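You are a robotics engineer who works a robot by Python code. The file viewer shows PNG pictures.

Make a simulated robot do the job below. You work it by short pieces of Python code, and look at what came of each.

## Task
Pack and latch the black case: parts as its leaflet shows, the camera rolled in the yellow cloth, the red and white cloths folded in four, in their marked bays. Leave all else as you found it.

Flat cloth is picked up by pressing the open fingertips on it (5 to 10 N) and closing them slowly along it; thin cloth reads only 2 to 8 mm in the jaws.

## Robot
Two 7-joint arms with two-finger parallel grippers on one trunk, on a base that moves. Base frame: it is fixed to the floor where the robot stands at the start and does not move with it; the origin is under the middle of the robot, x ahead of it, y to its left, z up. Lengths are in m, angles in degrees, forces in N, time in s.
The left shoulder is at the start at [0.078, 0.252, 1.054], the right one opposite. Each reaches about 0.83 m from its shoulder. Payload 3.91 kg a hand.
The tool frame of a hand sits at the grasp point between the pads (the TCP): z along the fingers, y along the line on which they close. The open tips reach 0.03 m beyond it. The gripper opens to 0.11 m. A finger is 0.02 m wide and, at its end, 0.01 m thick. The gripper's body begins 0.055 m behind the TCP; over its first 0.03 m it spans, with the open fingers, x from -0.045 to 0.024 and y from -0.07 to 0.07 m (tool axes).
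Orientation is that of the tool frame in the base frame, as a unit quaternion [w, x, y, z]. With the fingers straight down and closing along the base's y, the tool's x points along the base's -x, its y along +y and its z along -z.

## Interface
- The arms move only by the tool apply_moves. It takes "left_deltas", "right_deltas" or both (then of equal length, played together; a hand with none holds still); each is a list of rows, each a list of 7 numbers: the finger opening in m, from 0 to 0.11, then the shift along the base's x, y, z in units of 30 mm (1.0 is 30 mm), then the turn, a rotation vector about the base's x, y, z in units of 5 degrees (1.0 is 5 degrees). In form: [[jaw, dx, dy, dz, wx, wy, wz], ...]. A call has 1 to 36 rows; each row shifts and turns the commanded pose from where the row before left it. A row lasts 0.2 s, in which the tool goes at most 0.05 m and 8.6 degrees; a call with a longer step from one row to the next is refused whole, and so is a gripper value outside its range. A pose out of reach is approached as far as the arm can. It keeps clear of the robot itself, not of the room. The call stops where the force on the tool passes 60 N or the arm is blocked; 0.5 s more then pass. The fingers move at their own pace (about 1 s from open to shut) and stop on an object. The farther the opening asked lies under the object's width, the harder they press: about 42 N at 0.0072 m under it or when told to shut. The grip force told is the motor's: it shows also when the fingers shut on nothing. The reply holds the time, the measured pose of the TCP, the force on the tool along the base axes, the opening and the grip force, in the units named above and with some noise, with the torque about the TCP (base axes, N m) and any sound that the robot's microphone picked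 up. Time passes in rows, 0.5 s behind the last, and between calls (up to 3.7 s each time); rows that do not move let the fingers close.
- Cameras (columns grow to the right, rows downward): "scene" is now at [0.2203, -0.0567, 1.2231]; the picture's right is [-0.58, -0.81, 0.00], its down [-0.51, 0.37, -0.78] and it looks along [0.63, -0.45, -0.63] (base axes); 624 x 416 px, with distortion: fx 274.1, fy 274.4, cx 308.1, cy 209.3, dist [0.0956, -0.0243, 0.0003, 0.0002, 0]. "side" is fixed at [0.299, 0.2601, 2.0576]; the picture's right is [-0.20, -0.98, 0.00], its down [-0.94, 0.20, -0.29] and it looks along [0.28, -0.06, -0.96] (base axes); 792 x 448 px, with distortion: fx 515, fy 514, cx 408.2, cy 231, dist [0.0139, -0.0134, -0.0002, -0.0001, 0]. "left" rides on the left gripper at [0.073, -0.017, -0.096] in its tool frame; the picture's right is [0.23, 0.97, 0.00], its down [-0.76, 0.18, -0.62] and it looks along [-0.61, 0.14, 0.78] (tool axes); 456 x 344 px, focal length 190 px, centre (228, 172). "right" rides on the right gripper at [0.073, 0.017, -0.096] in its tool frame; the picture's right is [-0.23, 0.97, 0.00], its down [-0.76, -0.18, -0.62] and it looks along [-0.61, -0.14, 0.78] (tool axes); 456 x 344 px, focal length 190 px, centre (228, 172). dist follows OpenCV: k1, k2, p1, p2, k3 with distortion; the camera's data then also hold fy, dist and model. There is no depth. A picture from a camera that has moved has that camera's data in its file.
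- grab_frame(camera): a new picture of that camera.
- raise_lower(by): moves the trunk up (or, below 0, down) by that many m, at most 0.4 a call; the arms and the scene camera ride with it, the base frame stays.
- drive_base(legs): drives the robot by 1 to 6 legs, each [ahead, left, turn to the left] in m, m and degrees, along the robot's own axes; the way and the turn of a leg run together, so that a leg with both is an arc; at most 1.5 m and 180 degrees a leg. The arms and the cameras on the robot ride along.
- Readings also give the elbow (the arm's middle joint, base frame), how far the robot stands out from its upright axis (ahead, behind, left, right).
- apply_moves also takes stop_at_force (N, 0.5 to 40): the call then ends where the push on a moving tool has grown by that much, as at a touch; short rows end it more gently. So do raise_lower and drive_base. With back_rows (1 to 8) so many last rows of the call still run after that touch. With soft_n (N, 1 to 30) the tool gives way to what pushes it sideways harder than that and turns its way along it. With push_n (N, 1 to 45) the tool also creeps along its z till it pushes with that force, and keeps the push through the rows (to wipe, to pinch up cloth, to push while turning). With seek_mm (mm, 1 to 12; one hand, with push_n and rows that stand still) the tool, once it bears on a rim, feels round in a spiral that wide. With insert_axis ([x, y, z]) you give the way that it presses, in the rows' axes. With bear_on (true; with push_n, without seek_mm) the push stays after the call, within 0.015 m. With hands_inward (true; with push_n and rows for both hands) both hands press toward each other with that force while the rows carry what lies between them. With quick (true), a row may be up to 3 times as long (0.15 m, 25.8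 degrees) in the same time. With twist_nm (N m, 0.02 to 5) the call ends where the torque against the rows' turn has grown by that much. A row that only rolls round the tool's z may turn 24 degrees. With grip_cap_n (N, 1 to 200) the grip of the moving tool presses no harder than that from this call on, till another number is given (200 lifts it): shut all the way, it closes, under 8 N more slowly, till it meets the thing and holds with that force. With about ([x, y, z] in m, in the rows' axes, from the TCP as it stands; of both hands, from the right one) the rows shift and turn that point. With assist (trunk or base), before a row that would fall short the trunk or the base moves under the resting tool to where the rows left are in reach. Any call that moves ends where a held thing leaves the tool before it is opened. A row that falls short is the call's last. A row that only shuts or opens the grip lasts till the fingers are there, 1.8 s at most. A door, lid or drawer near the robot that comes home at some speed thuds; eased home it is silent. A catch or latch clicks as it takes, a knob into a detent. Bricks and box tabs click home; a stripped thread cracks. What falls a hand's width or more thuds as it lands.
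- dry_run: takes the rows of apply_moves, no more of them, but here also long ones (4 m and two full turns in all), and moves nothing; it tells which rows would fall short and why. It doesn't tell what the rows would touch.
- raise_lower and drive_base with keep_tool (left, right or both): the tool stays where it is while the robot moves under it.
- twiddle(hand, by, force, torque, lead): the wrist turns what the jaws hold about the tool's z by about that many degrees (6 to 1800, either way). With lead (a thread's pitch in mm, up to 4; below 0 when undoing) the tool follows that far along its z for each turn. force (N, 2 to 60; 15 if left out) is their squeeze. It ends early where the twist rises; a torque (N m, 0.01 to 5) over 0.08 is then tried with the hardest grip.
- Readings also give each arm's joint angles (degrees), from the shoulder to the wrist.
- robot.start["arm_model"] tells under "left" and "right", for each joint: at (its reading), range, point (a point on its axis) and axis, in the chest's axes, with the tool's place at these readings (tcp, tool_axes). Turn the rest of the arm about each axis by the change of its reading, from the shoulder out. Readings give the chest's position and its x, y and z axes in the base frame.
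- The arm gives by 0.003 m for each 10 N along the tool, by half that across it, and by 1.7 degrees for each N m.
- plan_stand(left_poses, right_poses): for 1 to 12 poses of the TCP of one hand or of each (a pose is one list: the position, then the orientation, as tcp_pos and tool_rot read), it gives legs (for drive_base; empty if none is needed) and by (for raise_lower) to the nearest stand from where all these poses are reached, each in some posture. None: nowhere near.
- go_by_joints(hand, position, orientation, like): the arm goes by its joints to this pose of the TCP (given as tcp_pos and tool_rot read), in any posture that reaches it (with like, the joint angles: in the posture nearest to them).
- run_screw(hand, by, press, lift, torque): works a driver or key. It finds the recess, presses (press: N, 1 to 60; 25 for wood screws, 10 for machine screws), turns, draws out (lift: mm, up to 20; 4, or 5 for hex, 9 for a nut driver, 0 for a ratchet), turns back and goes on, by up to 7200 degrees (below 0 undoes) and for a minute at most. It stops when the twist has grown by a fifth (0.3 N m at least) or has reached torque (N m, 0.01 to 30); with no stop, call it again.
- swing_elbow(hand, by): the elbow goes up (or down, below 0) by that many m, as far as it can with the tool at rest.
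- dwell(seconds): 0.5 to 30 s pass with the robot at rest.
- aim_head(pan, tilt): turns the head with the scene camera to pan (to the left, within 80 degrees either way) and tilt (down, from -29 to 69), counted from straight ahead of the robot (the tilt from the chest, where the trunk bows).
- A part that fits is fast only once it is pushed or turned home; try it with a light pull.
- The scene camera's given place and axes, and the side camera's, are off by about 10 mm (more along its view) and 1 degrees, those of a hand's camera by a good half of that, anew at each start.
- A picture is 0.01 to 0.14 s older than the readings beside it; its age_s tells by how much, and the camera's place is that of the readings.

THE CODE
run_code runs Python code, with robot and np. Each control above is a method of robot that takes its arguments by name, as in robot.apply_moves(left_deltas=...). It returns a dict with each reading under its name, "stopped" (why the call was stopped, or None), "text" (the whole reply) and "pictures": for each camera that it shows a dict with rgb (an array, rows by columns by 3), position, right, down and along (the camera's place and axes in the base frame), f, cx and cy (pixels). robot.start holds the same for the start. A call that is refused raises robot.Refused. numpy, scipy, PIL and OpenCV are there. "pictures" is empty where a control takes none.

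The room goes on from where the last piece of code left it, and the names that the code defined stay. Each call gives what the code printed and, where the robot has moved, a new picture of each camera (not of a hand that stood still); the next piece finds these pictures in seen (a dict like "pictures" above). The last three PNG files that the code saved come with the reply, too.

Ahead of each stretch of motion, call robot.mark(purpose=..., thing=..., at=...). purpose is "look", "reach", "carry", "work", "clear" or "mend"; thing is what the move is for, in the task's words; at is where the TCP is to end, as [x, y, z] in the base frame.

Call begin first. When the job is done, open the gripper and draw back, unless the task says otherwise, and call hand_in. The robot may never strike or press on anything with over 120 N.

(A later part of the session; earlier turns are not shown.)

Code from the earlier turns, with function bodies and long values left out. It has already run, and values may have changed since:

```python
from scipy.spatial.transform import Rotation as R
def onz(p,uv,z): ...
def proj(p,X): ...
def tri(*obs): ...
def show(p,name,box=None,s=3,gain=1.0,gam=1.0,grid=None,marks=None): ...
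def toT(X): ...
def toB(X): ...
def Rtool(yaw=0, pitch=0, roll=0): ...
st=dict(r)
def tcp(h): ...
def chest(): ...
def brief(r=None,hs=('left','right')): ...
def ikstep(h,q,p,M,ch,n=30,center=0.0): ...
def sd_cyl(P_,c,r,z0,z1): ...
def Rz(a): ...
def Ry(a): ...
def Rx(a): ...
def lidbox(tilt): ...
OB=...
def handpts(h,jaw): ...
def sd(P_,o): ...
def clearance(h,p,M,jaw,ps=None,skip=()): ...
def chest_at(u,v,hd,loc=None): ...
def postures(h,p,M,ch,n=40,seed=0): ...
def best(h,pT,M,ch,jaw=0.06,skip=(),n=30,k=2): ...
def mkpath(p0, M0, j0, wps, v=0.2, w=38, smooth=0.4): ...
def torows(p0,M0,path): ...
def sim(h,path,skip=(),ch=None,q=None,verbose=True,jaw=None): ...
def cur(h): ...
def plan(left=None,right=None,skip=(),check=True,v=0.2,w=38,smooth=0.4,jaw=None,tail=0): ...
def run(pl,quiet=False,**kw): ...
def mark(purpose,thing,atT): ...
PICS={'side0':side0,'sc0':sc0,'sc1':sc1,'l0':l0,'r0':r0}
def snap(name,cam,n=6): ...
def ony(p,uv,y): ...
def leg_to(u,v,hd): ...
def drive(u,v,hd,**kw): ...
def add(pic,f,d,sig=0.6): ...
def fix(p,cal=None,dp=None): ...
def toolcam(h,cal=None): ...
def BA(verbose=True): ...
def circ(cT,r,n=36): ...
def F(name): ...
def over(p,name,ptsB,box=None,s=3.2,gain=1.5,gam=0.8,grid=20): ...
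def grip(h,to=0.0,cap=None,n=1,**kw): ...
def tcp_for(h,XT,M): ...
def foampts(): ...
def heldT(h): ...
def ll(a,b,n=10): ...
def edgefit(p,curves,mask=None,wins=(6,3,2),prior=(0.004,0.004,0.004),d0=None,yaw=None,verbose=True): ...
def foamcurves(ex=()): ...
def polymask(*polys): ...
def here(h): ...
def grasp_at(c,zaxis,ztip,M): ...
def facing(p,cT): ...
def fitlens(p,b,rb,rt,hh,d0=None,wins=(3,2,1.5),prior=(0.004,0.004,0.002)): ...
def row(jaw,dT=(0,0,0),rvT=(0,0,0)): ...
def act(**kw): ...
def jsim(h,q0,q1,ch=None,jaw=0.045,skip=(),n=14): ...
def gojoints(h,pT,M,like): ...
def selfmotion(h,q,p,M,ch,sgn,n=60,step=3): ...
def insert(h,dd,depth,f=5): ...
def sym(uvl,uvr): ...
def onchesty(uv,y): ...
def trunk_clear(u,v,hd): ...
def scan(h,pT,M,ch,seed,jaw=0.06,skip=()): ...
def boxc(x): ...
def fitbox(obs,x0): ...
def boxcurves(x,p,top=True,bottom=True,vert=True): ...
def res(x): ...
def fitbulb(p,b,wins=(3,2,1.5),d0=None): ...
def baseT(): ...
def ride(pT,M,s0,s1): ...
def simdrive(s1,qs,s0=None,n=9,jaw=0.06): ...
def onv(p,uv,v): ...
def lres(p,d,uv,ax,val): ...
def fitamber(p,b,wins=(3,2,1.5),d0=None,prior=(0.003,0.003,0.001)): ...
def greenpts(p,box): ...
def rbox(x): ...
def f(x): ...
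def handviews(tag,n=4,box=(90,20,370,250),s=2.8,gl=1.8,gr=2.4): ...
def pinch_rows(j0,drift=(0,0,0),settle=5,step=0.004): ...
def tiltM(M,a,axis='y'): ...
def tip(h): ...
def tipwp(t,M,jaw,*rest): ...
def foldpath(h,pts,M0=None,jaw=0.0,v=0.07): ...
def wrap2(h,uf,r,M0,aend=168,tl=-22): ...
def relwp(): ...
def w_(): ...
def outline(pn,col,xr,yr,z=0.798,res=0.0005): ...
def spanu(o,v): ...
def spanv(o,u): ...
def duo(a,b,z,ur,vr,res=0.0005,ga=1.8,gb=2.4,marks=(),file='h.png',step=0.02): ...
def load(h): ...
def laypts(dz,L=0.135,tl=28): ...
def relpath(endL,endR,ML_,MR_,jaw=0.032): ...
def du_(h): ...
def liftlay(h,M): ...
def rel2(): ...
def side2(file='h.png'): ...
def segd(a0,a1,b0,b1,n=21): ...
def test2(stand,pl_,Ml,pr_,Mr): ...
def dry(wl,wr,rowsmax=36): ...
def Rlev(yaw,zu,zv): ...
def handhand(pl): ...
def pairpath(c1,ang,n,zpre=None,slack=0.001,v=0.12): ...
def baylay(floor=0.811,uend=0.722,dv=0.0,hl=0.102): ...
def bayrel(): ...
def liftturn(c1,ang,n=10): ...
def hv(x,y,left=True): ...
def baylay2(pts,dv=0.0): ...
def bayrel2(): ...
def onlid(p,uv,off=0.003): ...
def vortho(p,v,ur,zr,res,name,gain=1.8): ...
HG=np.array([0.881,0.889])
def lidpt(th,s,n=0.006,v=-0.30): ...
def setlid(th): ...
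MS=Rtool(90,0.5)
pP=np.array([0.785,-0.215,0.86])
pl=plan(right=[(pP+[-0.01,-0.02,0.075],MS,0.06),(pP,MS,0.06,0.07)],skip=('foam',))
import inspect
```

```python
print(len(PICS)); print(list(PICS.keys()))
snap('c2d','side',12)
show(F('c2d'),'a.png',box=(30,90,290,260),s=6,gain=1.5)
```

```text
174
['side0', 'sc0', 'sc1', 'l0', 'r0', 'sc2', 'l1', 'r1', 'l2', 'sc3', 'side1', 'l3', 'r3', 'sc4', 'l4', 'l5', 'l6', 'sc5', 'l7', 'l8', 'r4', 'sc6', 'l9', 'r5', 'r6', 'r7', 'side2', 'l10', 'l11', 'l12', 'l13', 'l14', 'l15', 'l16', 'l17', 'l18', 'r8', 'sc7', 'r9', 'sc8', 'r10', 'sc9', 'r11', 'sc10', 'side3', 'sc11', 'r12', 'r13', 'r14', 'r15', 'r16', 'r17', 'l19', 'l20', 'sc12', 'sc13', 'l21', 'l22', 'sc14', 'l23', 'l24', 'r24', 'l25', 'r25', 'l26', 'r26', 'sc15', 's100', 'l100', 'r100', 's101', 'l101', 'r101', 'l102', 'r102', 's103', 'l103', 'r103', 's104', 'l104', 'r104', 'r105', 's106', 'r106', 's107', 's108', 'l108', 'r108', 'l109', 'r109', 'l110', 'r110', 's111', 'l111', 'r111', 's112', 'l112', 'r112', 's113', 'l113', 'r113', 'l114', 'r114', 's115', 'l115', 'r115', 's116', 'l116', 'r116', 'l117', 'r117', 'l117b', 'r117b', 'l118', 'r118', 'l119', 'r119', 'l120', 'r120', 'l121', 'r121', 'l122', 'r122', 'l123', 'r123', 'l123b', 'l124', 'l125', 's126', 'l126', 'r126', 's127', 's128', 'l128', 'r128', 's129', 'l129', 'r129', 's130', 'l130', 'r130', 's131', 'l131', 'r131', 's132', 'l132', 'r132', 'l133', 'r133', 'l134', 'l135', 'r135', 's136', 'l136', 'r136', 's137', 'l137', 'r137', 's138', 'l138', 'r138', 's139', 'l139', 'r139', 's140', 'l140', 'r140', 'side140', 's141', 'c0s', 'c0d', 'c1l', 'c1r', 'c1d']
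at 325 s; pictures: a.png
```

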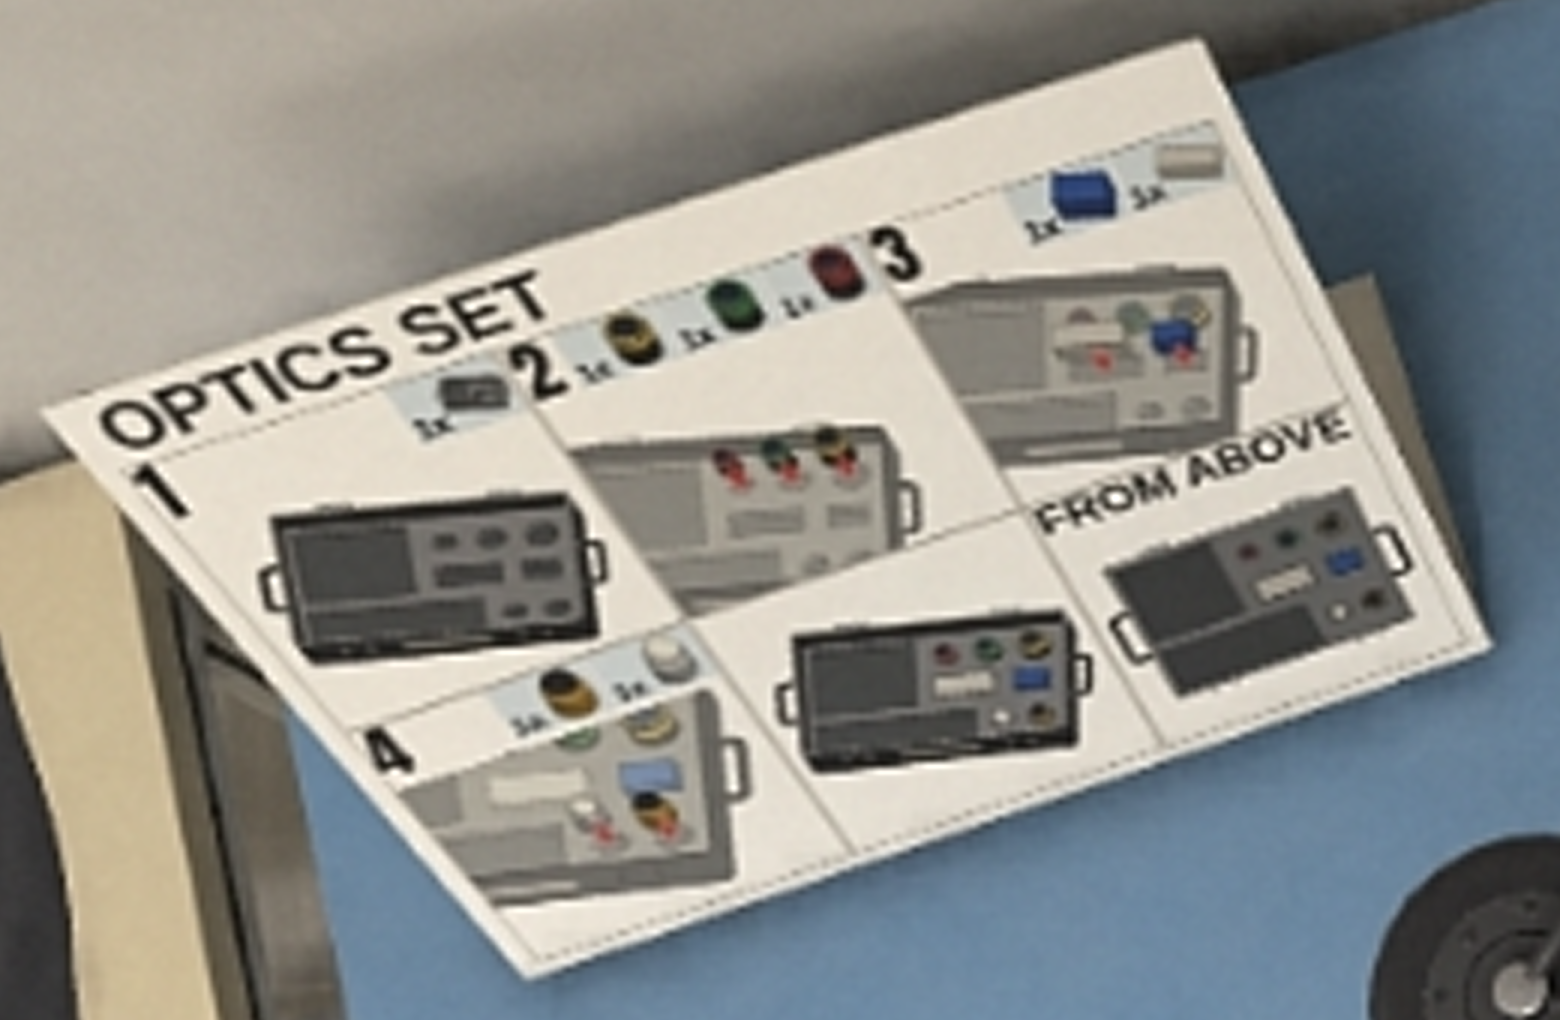

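```python
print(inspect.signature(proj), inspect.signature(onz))
p=F('c2d')
px=(30+1270/6,90+590/6)
P=onz(p,px,0.83) if True else None
print(P, toT(P))
res=[]
for k in PICS:
    try:
        q=F(k)
        uv=np.array(proj(q,P)).ravel()
        d=np.dot(P-np.array(q['position']),np.array(q['along']))
        H,W=q['rgb'].shape[:2]
        if d>0 and 0<uv[0]<W and 0<uv[1]<H:
            res.append((q['f']/d,k,uv[:2].round()))
    except Exception as e:
        print(k,e); break
res.sort(key=lambda r:-r[0])
print(res[:15])
```

```text
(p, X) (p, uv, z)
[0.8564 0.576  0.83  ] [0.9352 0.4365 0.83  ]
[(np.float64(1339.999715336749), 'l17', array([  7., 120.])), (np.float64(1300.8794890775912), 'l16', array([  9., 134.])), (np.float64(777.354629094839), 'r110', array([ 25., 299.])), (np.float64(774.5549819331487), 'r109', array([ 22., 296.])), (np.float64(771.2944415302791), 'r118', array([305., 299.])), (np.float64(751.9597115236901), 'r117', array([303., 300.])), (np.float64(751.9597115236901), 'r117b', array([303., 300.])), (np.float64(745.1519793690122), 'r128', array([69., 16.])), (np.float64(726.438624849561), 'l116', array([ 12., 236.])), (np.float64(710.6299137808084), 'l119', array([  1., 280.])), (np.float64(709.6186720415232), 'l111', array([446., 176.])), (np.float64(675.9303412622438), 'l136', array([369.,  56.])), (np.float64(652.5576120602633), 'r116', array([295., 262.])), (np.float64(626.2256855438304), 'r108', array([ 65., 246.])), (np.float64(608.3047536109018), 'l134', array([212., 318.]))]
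at 325 s; pictures: none, as the robot has not moved
```

```python
print([(round(r[0]),r[1],tuple(r[2])) for r in res[15:45]])
from PIL import Image
ks=[r for r in res if r[1].startswith('s') and not r[1].startswith('side')]
print(ks)
tiles=[]
for r in ks[:4]:
    q=F(r[1]); x,y=r[2]; H,W=q['rgb'].shape[:2]
    x0=int(max(0,min(W-120,x-70))); y0=int(max(0,min(H-90,y-45)))
    im=Image.fromarray(np.clip(np.array(q['rgb'],float)[y0:y0+90,x0:x0+120]*1.5,0,255).astype('uint8')).resize((720,540),Image.BICUBIC)
    tiles.append(im)
o=Image.new('RGB',(1440,1080))
for i,t in enumerate(tiles): o.paste(t,((i%2)*720,(i//2)*540))
o.save('a.png')
```

```text
[(605, 'l135', (np.float64(212.0), np.float64(317.0))), (577, 'l133', (np.float64(212.0), np.float64(304.0))), (564, 'r111', (np.float64(71.0), np.float64(228.0))), (527, 'l126', (np.float64(60.0), np.float64(216.0))), (521, 'r105', (np.float64(137.0), np.float64(325.0))), (509, 'l114', (np.float64(330.0), np.float64(330.0))), (499, 'r102', (np.float64(193.0), np.float64(334.0))), (493, 'r101', (np.float64(201.0), np.float64(328.0))), (466, 's130', (np.float64(1.0), np.float64(119.0))), (465, 's131', (np.float64(2.0), np.float64(119.0))), (465, 's129', (np.float64(2.0), np.float64(119.0))), (464, 's132', (np.float64(2.0), np.float64(120.0))), (463, 's140', (np.float64(10.0), np.float64(118.0))), (462, 's137', (np.float64(10.0), np.float64(118.0))), (462, 'r104', (np.float64(148.0), np.float64(289.0))), (462, 's138', (np.float64(11.0), np.float64(118.0))), (462, 's139', (np.float64(11.0), np.float64(118.0))), (460, 'l113', (np.float64(321.0), np.float64(299.0))), (459, 'r25', (np.float64(110.0), np.float64(339.0))), (450, 's127', (np.float64(387.0), np.float64(100.0))), (450, 's128', (np.float64(387.0), np.float64(100.0))), (449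, 's115', (np.float64(387.0), np.float64(101.0))), (449, 's116', (np.float64(387.0), np.float64(101.0))), (449, 'r24', (np.float64(107.0), np.float64(334.0))), (449, 's126', (np.float64(387.0), np.float64(101.0))), (449, 's113', (np.float64(387.0), np.float64(101.0))), (448, 's136', (np.float64(252.0), np.float64(102.0))), (448, 's112', (np.float64(293.0), np.float64(102.0))), (448, 's108', (np.float64(293.0), np.float64(102.0))), (447, 's111', (np.float64(293.0), np.float64(102.0)))]
[(np.float64(465.701664107036), 's130', array([  1., 119.])), (np.float64(465.1378187628613), 's131', array([  2., 119.])), (np.float64(464.6821841891868), 's129', array([  2., 119.])), (np.float64(464.1797367514758), 's132', array([  2., 120.])), (np.float64(463.16390004664044), 's140', array([ 10., 118.])), (np.float64(462.38642275692507), 's137', array([ 10., 118.])), (np.float64(461.9267574777005), 's138', array([ 11., 118.])), (np.float64(461.71379394179087), 's139', array([ 11., 118.])), (np.float64(449.8351107989957), 's127', array([387., 100.])), (np.float64(449.8351107989957), 's128', array([387., 100.])), (np.float64(449.2541610749717), 's115', array([387., 101.])), (np.float64(449.2209079155416), 's116', array([387., 101.])), (np.float64(448.94740708993675), 's126', array([387., 101.])), (np.float64(448.6322522558369), 's113', array([387., 101.])), (np.float64(448.0102631829114), 's136', array([252., 102.])), (np.float64(447.7577412918101), 's112', array([293., 102.])), (np.float64(447.61037141385987), 's108', array([293., 102.])), (np.float64(447.4104392985078), 's111', array([293., 102.])), (np.float64(445.4803346706149), 's107', array([163., 100.])), (np.float64(445.4513648657793), 's106', array([163., 100.])), (np.float64(444.60834351288514), 'sc13', array([163., 100.])), (np.float64(444.60834351288514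), 'sc14', array([163., 100.])), (np.float64(444.3847905216945), 's103', array([163., 100.])), (np.float64(444.216452743664), 's104', array([163., 100.])), (np.float64(444.11009974709776), 'sc15', array([163., 100.])), (np.float64(444.11009974709776), 's100', array([163., 100.])), (np.float64(444.09201217067994), 's101', array([163., 100.]))]
at 325 s; pictures: a.png
```

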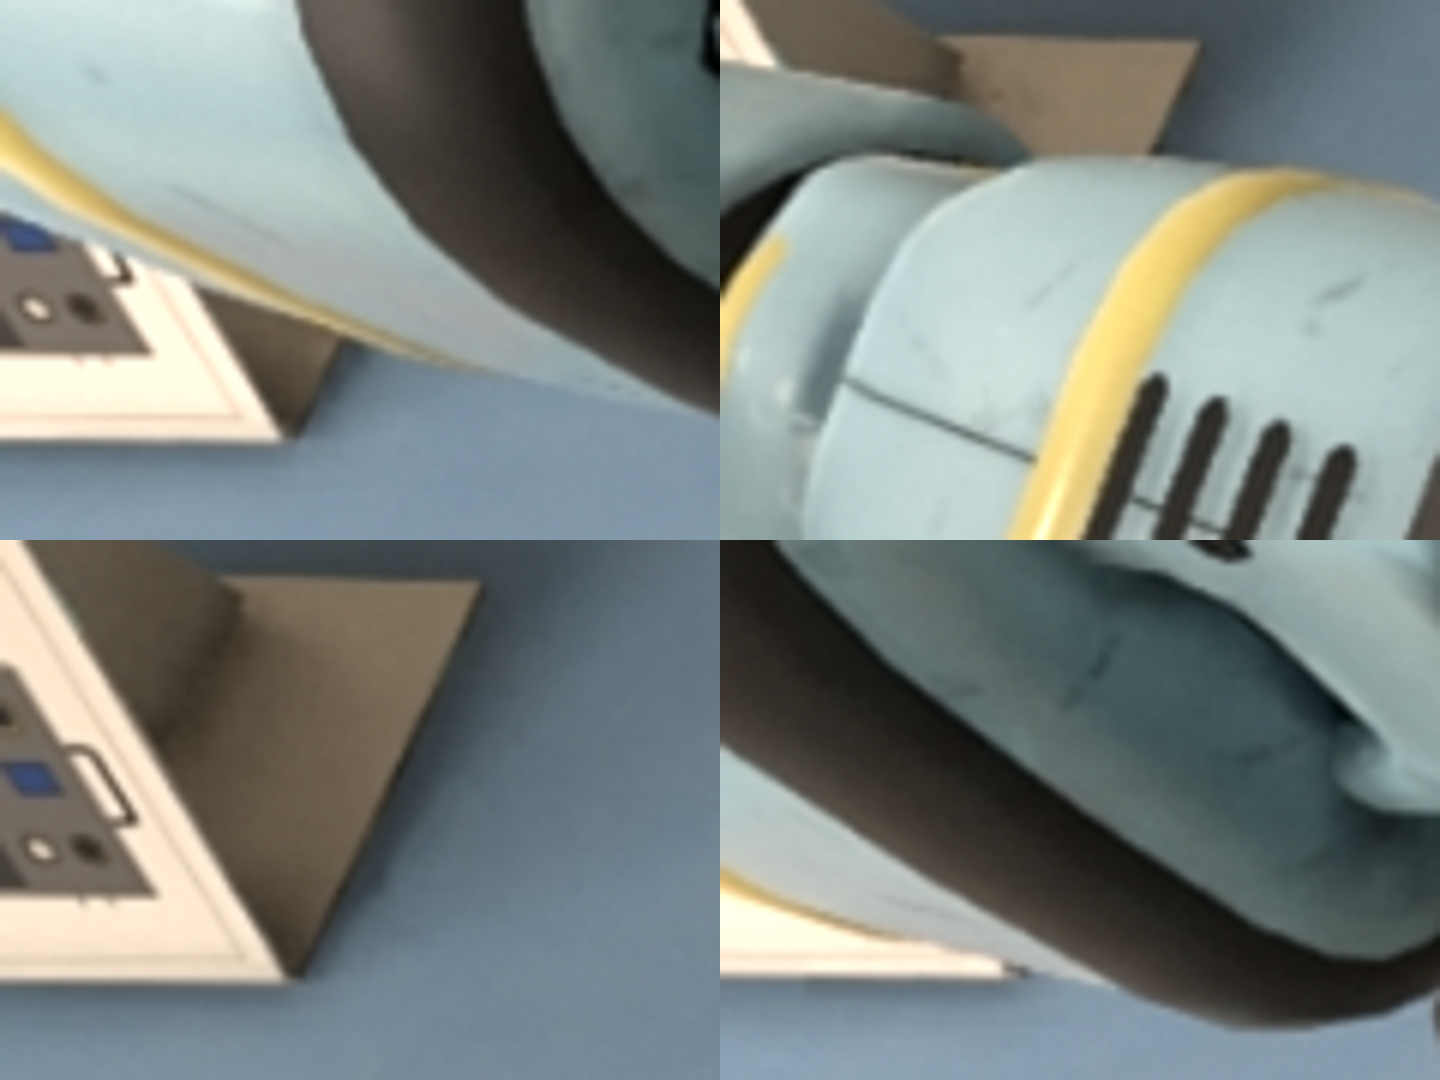

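```python
sel=['l17','l16','r118','r116','l136','l111','r128','l126','r111']
rd={r[1]:r for r in res}
o=Image.new('RGB',(1500,1140))
for i,k in enumerate(sel):
    q=F(k); x,y=rd[k][2]; H,W=q['rgb'].shape[:2]
    x0=int(max(0,min(W-125,x-62))); y0=int(max(0,min(H-95,y-47)))
    im=Image.fromarray(np.clip(np.array(q['rgb'],float)[y0:y0+95,x0:x0+125]*1.2,0,255).astype('uint8')).resize((500,380),Image.BICUBIC)
    o.paste(im,((i%3)*500,(i//3)*380))
o.save('a.png')
```

```text
at 325 s; pictures: a.png
```

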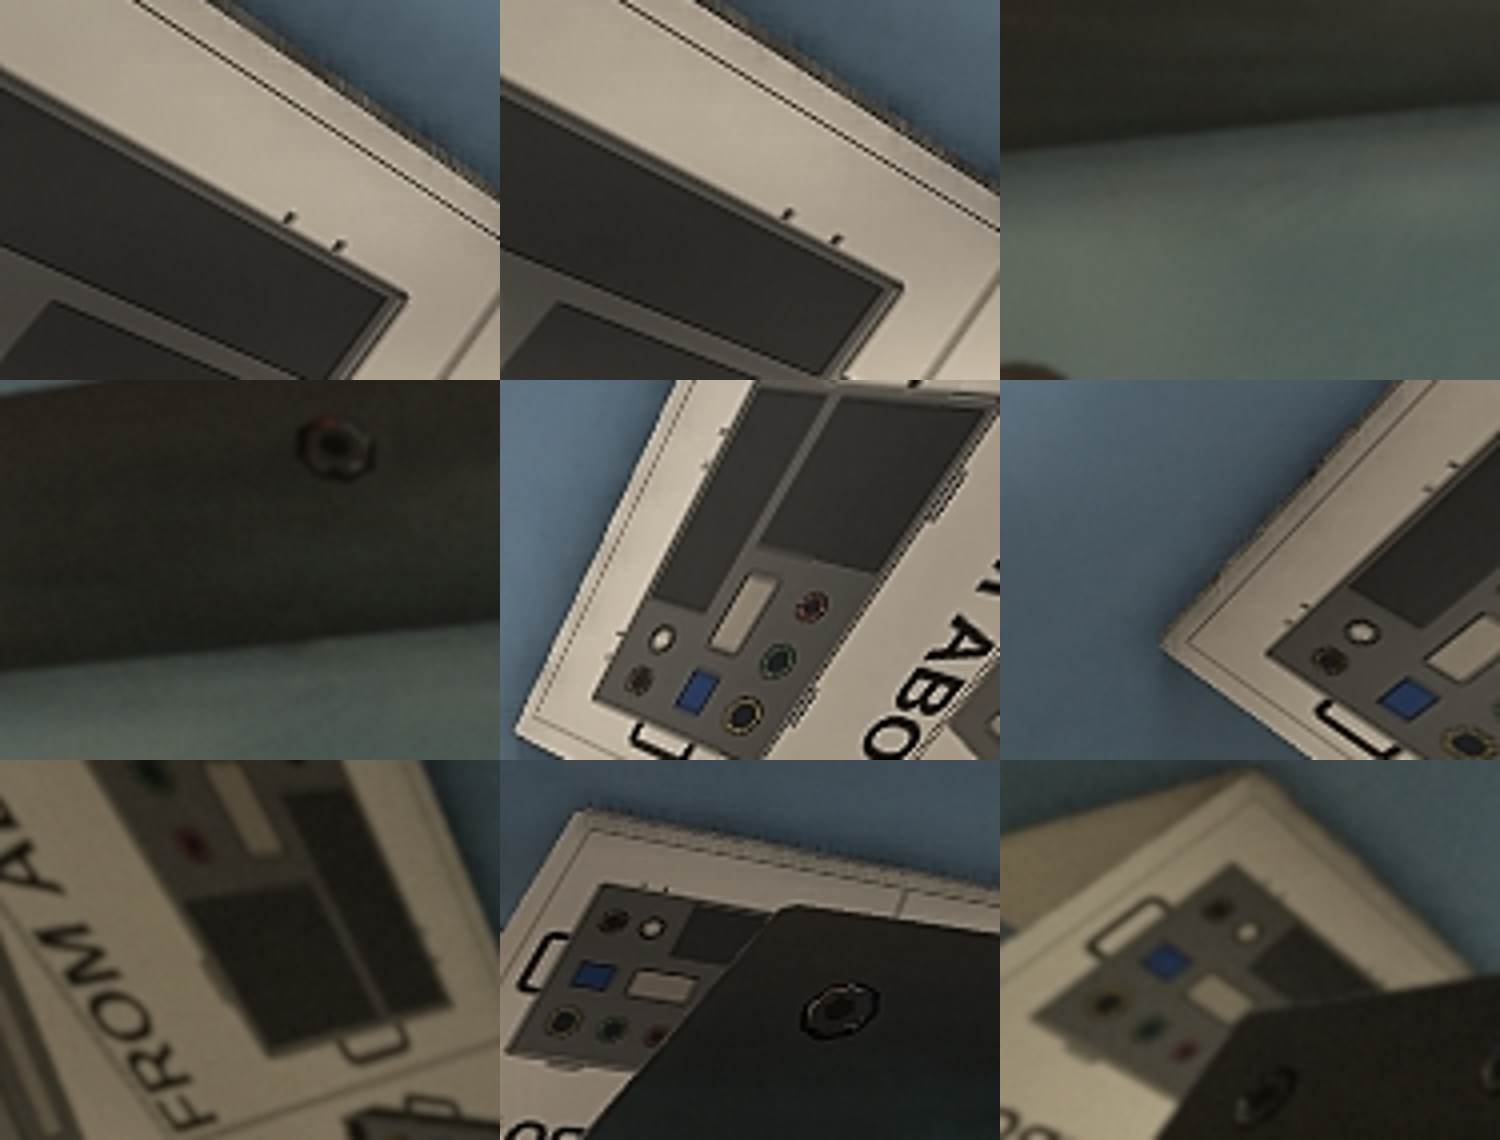

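```python
print(pP, type(pl), [None if x is None else np.array(x).shape for x in pl])
print(np.round(np.array(pl[1] if pl[1] is not None else pl[0]),2))
mark('work','red cloth',pP)
r=run(pl)
handviews('142')
```

```text
[ 0.785 -0.215  0.86 ] <class 'tuple'> [(), ()]
Traceback (most recent call last):
  File "code177", line 3, in <module>
    print(np.round(np.array(pl[1] if pl[1] is not None else pl[0]),2))
          ~~~~~~~~^^^^^^^^^^^^^^^^^^^^^^^^^^^^^^^^^^^^^^^^^^^^^^^^^^^
TypeError: unsupported operand type(s) for *: 'dict' and 'float'
at 325 s; pictures: none, as the robot has not moved
```

```python
for x in pl:
    print(type(x), (list(x.keys()) if isinstance(x,dict) else x))
kw=pl[0]
for k,v in kw.items(): print(k); print(np.round(np.array(v),2))
```

```text
<class 'dict'> ['right_deltas']
<class 'dict'> ['right']
right_deltas
[[ 0.04  0.07  0.26 -0.1  -0.02  0.1   0.02]
 [ 0.04  0.22  0.8  -0.3  -0.06  0.32  0.06]
 [ 0.05  0.33  1.2  -0.45 -0.09  0.48  0.09]
 [ 0.05  0.32  1.14 -0.42 -0.08  0.46  0.09]
 [ 0.06  0.32  1.14 -0.42 -0.08  0.46  0.09]
 [ 0.06  0.26  0.93 -0.42 -0.07  0.37  0.07]
 [ 0.06  0.13  0.46 -0.45 -0.03  0.15  0.03]
 [ 0.06  0.04  0.12 -0.42 -0.    0.    0.  ]
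 [ 0.06  0.04  0.12 -0.42  0.    0.    0.  ]
 [ 0.06  0.04  0.12 -0.42  0.   -0.    0.  ]
 [ 0.06  0.04  0.13 -0.44  0.   -0.    0.  ]
 [ 0.06  0.03  0.08 -0.3   0.    0.    0.  ]
 [ 0.06  0.01  0.03 -0.1   0.    0.    0.  ]]
at 325 s; pictures: none, as the robot has not moved
```

```python
mark('work','red cloth',pP+np.array([0,0,-0.012]))
r=run(pl)
r=act(right_deltas=[row(0.06,(0,0,-0.005)),row(0.06,(0,0,-0.005)),row(0.06,(0,0,-0.004))],stop_at_force=4)
snap('r142','right',3); snap('l142','left',3)
show(F('r142'),'a.png',s=2,gain=1.6)
```

```text
t 327.8 stopped: None
  right T [ 0.7846 -0.2149  0.86  ] z [-0.0022  0.0087 -1.    ] y [-1.      0.0024  0.0022] F [-0.1666  0.2285  0.3   ] open 0.0586 grip 0.0 
     q [103.5, 21.3, -93.5, 100.5, 78.0, -84.0, -9.7] elbowT [ 0.7042 -0.5121  1.0859]
  baseT [ 0.3275 -0.1694] 0.3 chestT [ 0.3713 -0.1681  1.1616] head [-12.0, 28.0]
  >> right joints allow a turn about the tool's z of: [190.0, -160.0]
t 328.9 stopped: None
  right T [ 0.7846 -0.215   0.8467] z [-0.0022  0.0087 -1.    ] y [-1.      0.0024  0.0022] F [ 0.3642 -0.2595  1.9   ] open 0.0586 grip 0.0 
     q [102.2, 21.1, -94.1, 99.6, 76.6, -83.0, -10.0] elbowT [ 0.7024 -0.5108  1.0788]
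  baseT [ 0.3275 -0.1694] 0.3 chestT [ 0.3712 -0.168   1.1616] head [-12.0, 28.0]
  >> right joints allow a turn about the tool's z of: [200.0, -160.0]
at 329 s; pictures: scene, right, side, a.png
```

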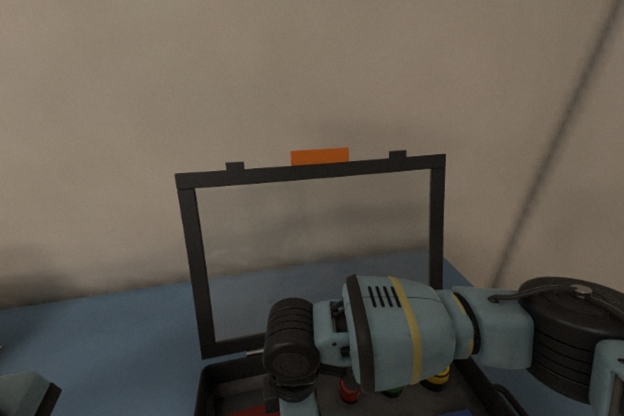

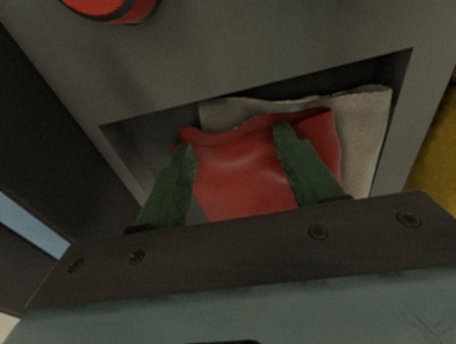

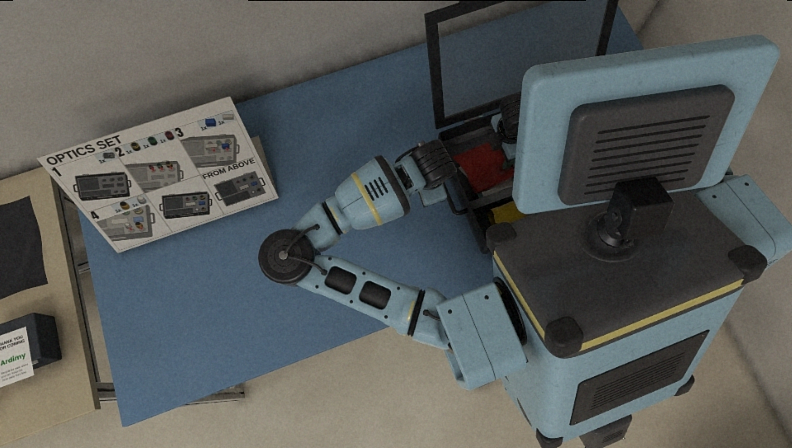

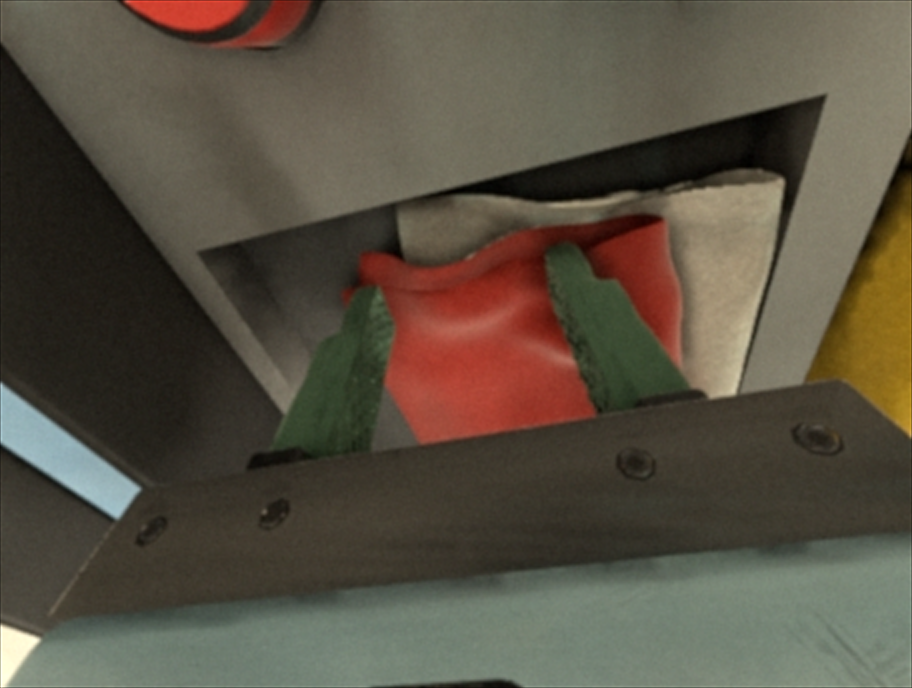

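```python
a0=-21
M0=tiltM(MS,a0)
print(np.round(M0,3)); print(np.round(MS,3))
zf=np.array([np.sin(np.radians(-a0)),0,-np.cos(np.radians(a0))]); yf=np.array([np.cos(np.radians(a0)),0,np.sin(np.radians(-a0))])
E=np.array([0.9987,-0.312,1.2155])
cage=E-0.0114*yf+(0.022-0.03)*zf
pre=cage-0.04*zf
print(cage,pre)
setlid(19)
h0=here('right'); print(h0[0] if isinstance(h0,tuple) else h0)
pl=plan(right=[(np.array([0.785,-0.218,0.95]),MS,0.058),(np.array([0.83,-0.27,1.13]),tiltM(MS,-12),0.05),(np.array([0.915,-0.305,1.256]),M0,0.048),(pre,M0,0.048)])
print(np.array(pl[0]['right_deltas']).shape)
print(list(OB.keys()))
```

```text
[[ 0.158 -0.922  0.353]
 [-0.987 -0.144  0.064]
 [-0.008 -0.358 -0.934]]
[[ 0.155 -0.988 -0.001]
 [-0.988 -0.155  0.009]
 [-0.009  0.    -1.   ]]
[ 0.9852 -0.312   1.2189] [ 0.9709 -0.312   1.2562]
[ 0.7846 -0.215   0.8467]
right rows 15 ikerr 0.0000 margin 13 q [140.  16. -82.  56.  89. -99. -50.] elbow [ 0.68 -0.48  1.3 ] 
   clear [(-0.007, 'foam', 'finger', 0), (0.021, 'tab', 'finger', 13), (0.029, 'table', 'finger', 0), (0.034, 'lid', 'hand', 0), (0.034, 'wB', 'hand', 0)]
dry: every row is in reach
(15, 7)
['lid', 'table', 'foam', 'wF', 'wB', 'wL', 'wR', 'latchL', 'latchR', 'hL', 'hR', 'leaf', 'wallB', 'wallR', 'Yin', 'Gin', 'Rin', 'Tin', 'Pin', 'Ain', 'Win', 'cam', 'tab2', 'tab']
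at 329 s; pictures: scene, side
```

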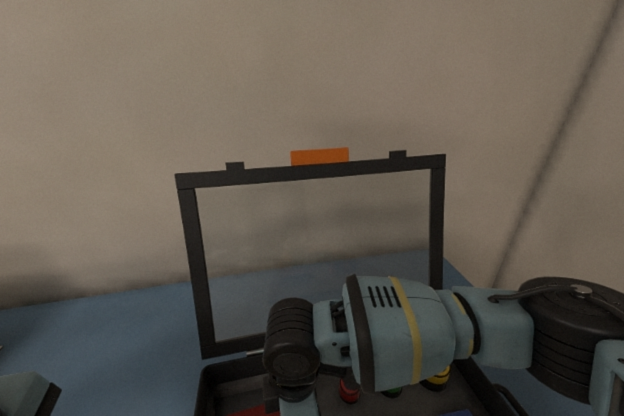

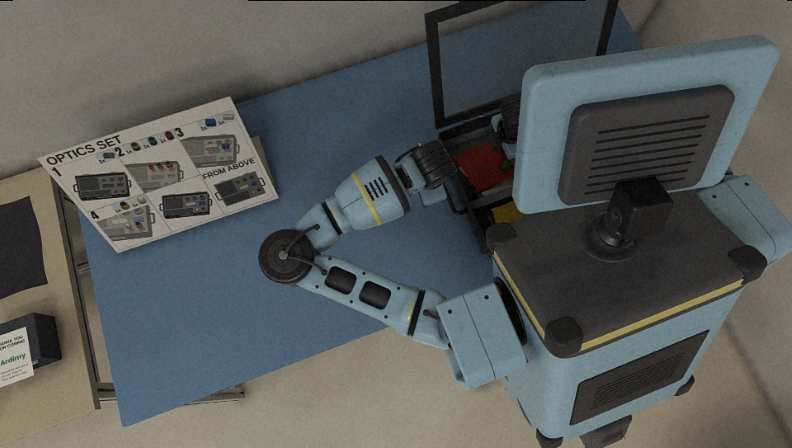

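```python
mark('reach','lid of the black case',pre)
r=run(pl)
snap('r143','right',4); snap('s143','scene',3); snap('d143','side',6); snap('l143','left',4)
show(F('r143'),'a.png',s=3,gain=1.4)
show(F('d143'),'b.png',box=(420,110,560,240),s=6,gain=1.7)
show(F('l143'),'c.png',box=(140,150,320,250),s=6,gain=1.6)
```

```text
t 333.2 stopped: None
  right T [ 0.9713 -0.3116  1.2555] z [ 0.3618  0.0095 -0.9322] y [-0.9323  0.0016 -0.3618] F [ 0.0988 -0.0155 -0.1   ] open 0.0494 grip 0.0 
     q [139.2, 16.2, -80.4, 56.0, 86.8, -99.9, -50.1] elbowT [ 0.6874 -0.4842  1.2918]
  baseT [ 0.3275 -0.1694] 0.3 chestT [ 0.3711 -0.1676  1.1626] head [-12.0, 28.0]
  >> right joints allow a turn about the tool's z of: [220.0, -120.0]
at 333 s; pictures: scene, right, side, a.png, b.png, c.png
```

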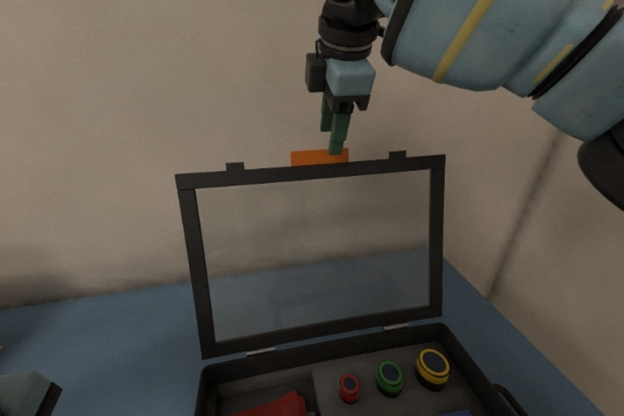

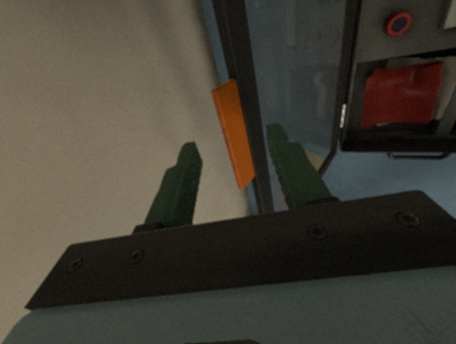

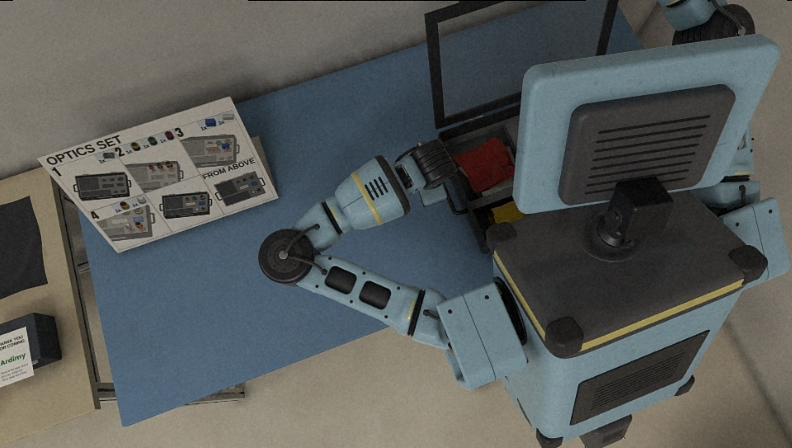

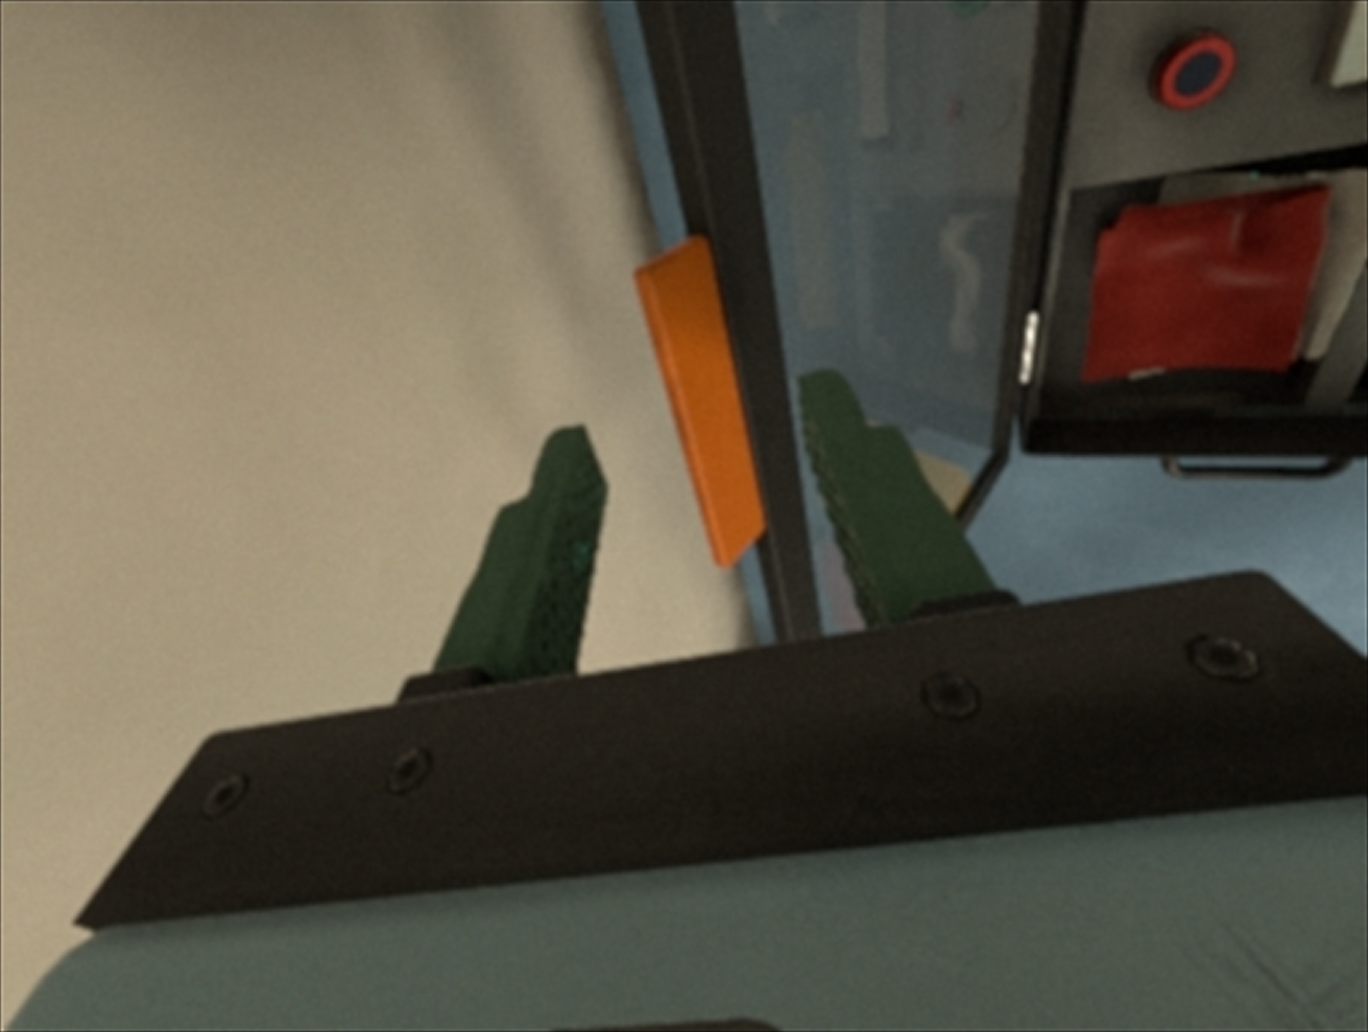

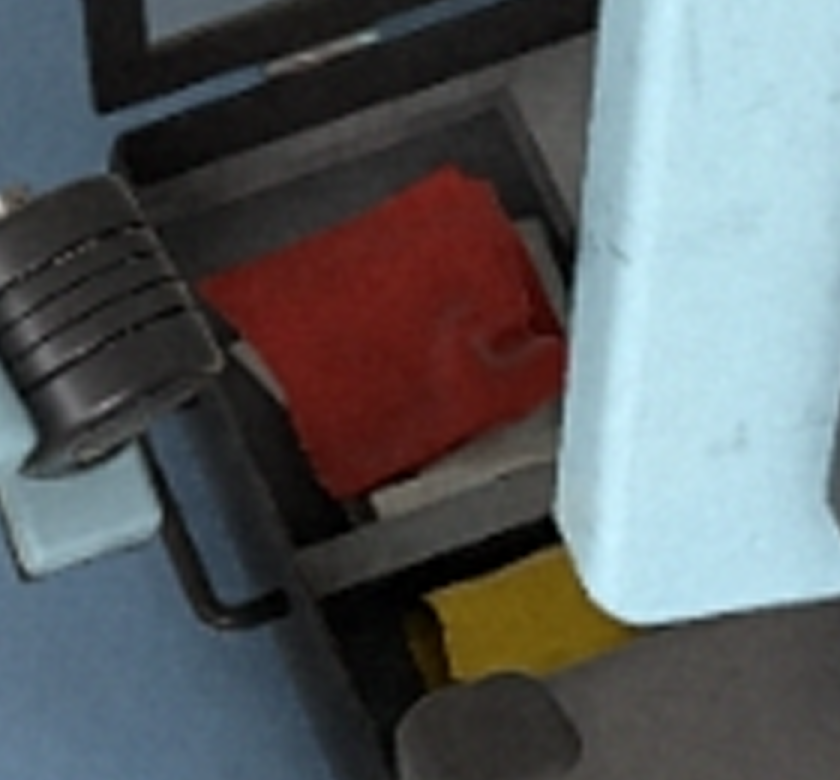

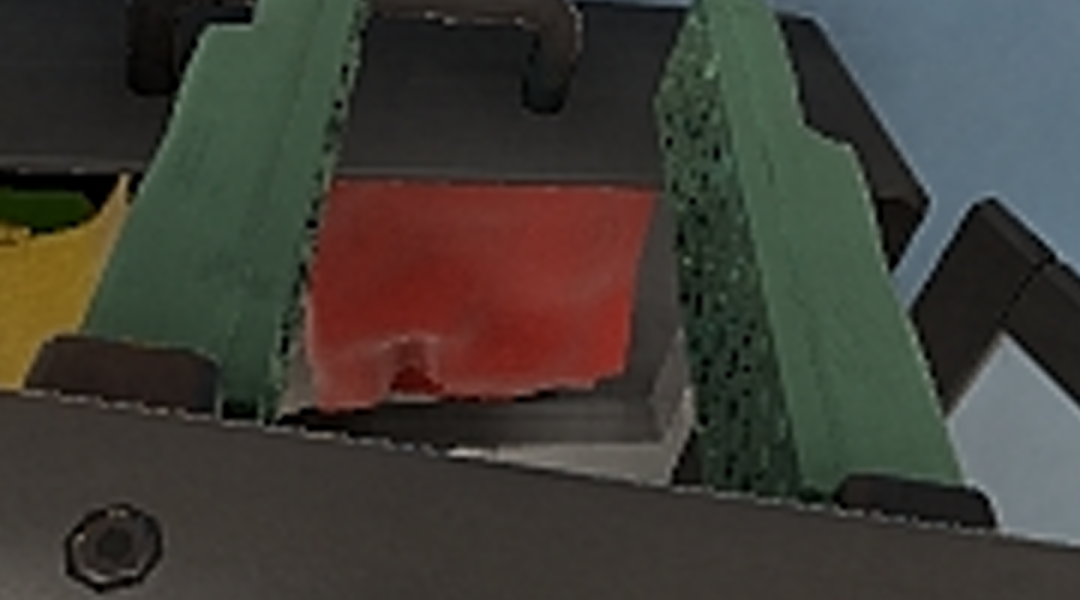

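```python
q=F('r143')
show(q,'a.png',box=(200,70,270,200),s=8,gain=1.5,grid=10)
from scipy.optimize import least_squares
def fitline(q,pa,pb,L,x0):
    def f(x):
        A=toB(np.array([x[0],x[1],x[2]])); B=toB(np.array([x[0],x[1]+L,x[2]]))
        return np.r_[np.array(proj(q,A)).ravel()[:2]-pa, np.array(proj(q,B)).ravel()[:2]-pb]
    s=least_squares(f,x0); return s.x,s.fun
print('end outer',fitline(q,np.array([636,272])/3-0.33,np.array([718,565])/3-0.33,0.1,[1,-0.35,1.21]))
print('root inner',fitline(q,np.array([706,236])/3-0.33,np.array([766,524])/3-0.33,0.1,[1,-0.35,1.19]))
for nm,P in (('E',[0.9987,-0.353,1.2155]),('E',[0.9987,-0.2525,1.2155])):
    print(nm,np.array(proj(q,toB(np.array(P))))*3)
# fingertips as check
p0,Mh=tcp('right')
for sg in (1,-1):
    for x in (0.01,-0.01):
        print(sg,x,np.array(proj(q,p0+Mh@np.array([x,sg*0.0247,0.03])))*3)
```

```text
end outer (array([ 0.9963, -0.3458,  1.2084]), array([-0.3317,  0.0958,  0.4802, -0.1387]))
root inner (array([ 0.9856, -0.3456,  1.186 ]), array([ 0.1077, -0.0221, -0.1524,  0.0313]))
E [[602.6669 252.1466]]
E [[701.166 564.206]]
1 0.01 [[789.9464 376.93  ]]
1 -0.01 [[800.0593 449.9099]]
-1 0.01 [[584.2871 422.7443]]
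-1 -0.01 [[610.6247 488.426 ]]
at 333 s; pictures: a.png
```

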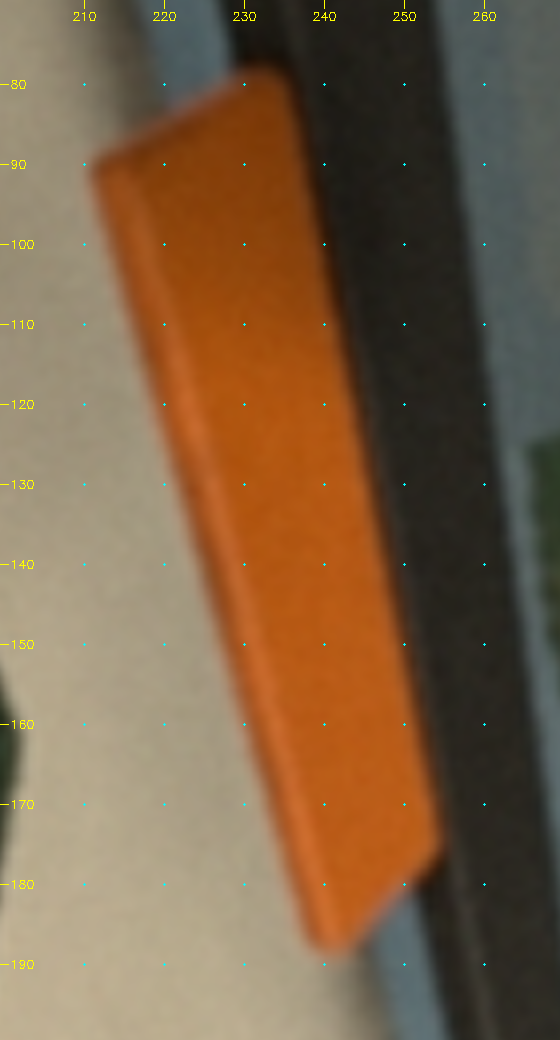

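```python
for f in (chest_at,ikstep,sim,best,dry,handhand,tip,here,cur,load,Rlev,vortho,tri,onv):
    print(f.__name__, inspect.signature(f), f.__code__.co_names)
print({k:(type(v)) for k,v in st.items()})
print(OB['latchL'],OB['latchR'],OB['lid'],OB['tab'],OB['tab2'],OB['wF'])
```

```text
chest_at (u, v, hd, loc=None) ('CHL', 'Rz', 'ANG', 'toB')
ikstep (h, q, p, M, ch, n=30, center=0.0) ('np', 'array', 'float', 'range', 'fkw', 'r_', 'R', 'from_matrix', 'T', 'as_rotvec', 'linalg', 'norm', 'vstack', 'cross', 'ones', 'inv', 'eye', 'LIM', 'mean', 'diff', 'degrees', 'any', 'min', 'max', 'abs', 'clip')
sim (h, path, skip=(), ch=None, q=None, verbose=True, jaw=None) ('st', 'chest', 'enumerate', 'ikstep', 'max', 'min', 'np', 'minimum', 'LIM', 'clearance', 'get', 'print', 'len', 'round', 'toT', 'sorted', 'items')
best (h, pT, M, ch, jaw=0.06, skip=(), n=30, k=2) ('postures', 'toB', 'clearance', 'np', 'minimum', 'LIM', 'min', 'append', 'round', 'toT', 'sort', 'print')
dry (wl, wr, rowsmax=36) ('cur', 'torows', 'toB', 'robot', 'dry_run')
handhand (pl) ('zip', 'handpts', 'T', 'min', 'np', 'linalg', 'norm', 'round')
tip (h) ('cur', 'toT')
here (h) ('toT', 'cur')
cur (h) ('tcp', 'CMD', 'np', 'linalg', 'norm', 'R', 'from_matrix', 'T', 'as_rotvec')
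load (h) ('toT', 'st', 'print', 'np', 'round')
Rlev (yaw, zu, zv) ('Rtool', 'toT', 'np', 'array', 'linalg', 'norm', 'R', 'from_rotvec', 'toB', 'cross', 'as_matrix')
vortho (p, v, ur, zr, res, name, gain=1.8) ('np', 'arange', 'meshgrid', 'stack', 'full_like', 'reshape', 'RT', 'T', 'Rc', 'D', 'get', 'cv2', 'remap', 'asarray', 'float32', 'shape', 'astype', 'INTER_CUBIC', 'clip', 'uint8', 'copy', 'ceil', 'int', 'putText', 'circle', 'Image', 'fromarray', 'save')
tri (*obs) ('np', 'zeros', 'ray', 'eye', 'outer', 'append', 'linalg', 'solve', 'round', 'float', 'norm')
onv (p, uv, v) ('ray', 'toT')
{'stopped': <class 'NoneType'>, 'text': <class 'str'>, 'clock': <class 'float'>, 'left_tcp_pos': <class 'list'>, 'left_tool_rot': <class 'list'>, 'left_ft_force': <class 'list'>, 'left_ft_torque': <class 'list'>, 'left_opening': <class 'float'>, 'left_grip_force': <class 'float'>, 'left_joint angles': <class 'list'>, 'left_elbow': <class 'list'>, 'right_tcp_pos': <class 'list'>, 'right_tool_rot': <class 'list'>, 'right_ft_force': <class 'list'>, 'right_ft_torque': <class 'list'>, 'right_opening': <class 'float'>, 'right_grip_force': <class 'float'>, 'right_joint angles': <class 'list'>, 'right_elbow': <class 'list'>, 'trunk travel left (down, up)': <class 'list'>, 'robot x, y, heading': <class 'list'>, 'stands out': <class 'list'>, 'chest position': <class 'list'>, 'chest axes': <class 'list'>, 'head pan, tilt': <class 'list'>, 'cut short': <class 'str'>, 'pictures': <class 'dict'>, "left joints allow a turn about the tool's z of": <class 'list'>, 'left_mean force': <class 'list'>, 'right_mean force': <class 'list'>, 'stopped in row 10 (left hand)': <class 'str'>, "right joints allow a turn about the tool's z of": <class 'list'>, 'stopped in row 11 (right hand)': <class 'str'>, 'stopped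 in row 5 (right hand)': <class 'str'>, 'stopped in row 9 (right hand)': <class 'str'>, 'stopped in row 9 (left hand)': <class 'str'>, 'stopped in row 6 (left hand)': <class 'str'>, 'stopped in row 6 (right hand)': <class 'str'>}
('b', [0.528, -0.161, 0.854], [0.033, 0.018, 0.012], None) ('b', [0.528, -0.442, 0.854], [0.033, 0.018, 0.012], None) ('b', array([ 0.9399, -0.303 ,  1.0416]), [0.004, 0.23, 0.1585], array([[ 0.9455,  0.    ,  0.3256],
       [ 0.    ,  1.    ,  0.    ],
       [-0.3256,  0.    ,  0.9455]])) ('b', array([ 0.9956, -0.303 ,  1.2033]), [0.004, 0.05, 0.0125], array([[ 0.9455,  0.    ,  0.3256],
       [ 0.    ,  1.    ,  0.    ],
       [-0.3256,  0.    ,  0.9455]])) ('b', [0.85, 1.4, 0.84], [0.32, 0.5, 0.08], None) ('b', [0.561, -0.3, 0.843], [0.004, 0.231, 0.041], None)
at 333 s; pictures: none, as the robot has not moved
```

```python
print(st['trunk travel left (down, up)'], st['stands out'], st['left_joint angles'])
E=np.array([0.9935,-0.312,1.2105])
cage=E-0.0126*yf+(0.025-0.03)*zf
print('cage',cage)
HT=np.array([0.876,0.886]); RT_=0.346     # hinge, tab-end radius in the right arm's reckoning
def axes(a):
    a=np.radians(a); return np.array([-np.sin(a),0,-np.cos(a)]),np.array([np.cos(a),0,-np.sin(a)])
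def tabend(th,v=-0.312):
    t=np.radians(th); return np.array([HT[0]+RT_*np.sin(t),v,HT[1]+RT_*np.cos(t)])
ch0=chest(st) if 'chest' in globals() and False else None
q=np.array(st['right_joint angles'],float)
chn=chest_at(0.3275,-0.1694,0.3)
out=ikstep('right',q,toB(cage),M0,chn); print(out)
```

```text
[-0.416, 0.099] [0.68, 0.28, 0.56, 0.39] [117.1, 52.7, -85.1, 134.9, 84.8, -92.0, -10.0]
cage [ 0.9799 -0.312   1.2107]
(array([134.893 ,  18.498 , -81.5352,  60.9025,  85.4355, -96.2248, -47.8536]), np.float64(5.569528253323035e-05), array([[ 0.438 , -0.2847,  1.1547],
       [ 0.449 , -0.3539,  1.1547],
       [ 0.5419, -0.3713,  1.1869],
       [ 0.7615, -0.383 ,  1.2692],
       [ 0.8373, -0.3272,  1.3106],
       [ 0.9493, -0.1688,  1.388 ],
       [ 0.9688, -0.1652,  1.3366]]))
at 333 s; pictures: none, as the robot has not moved
```

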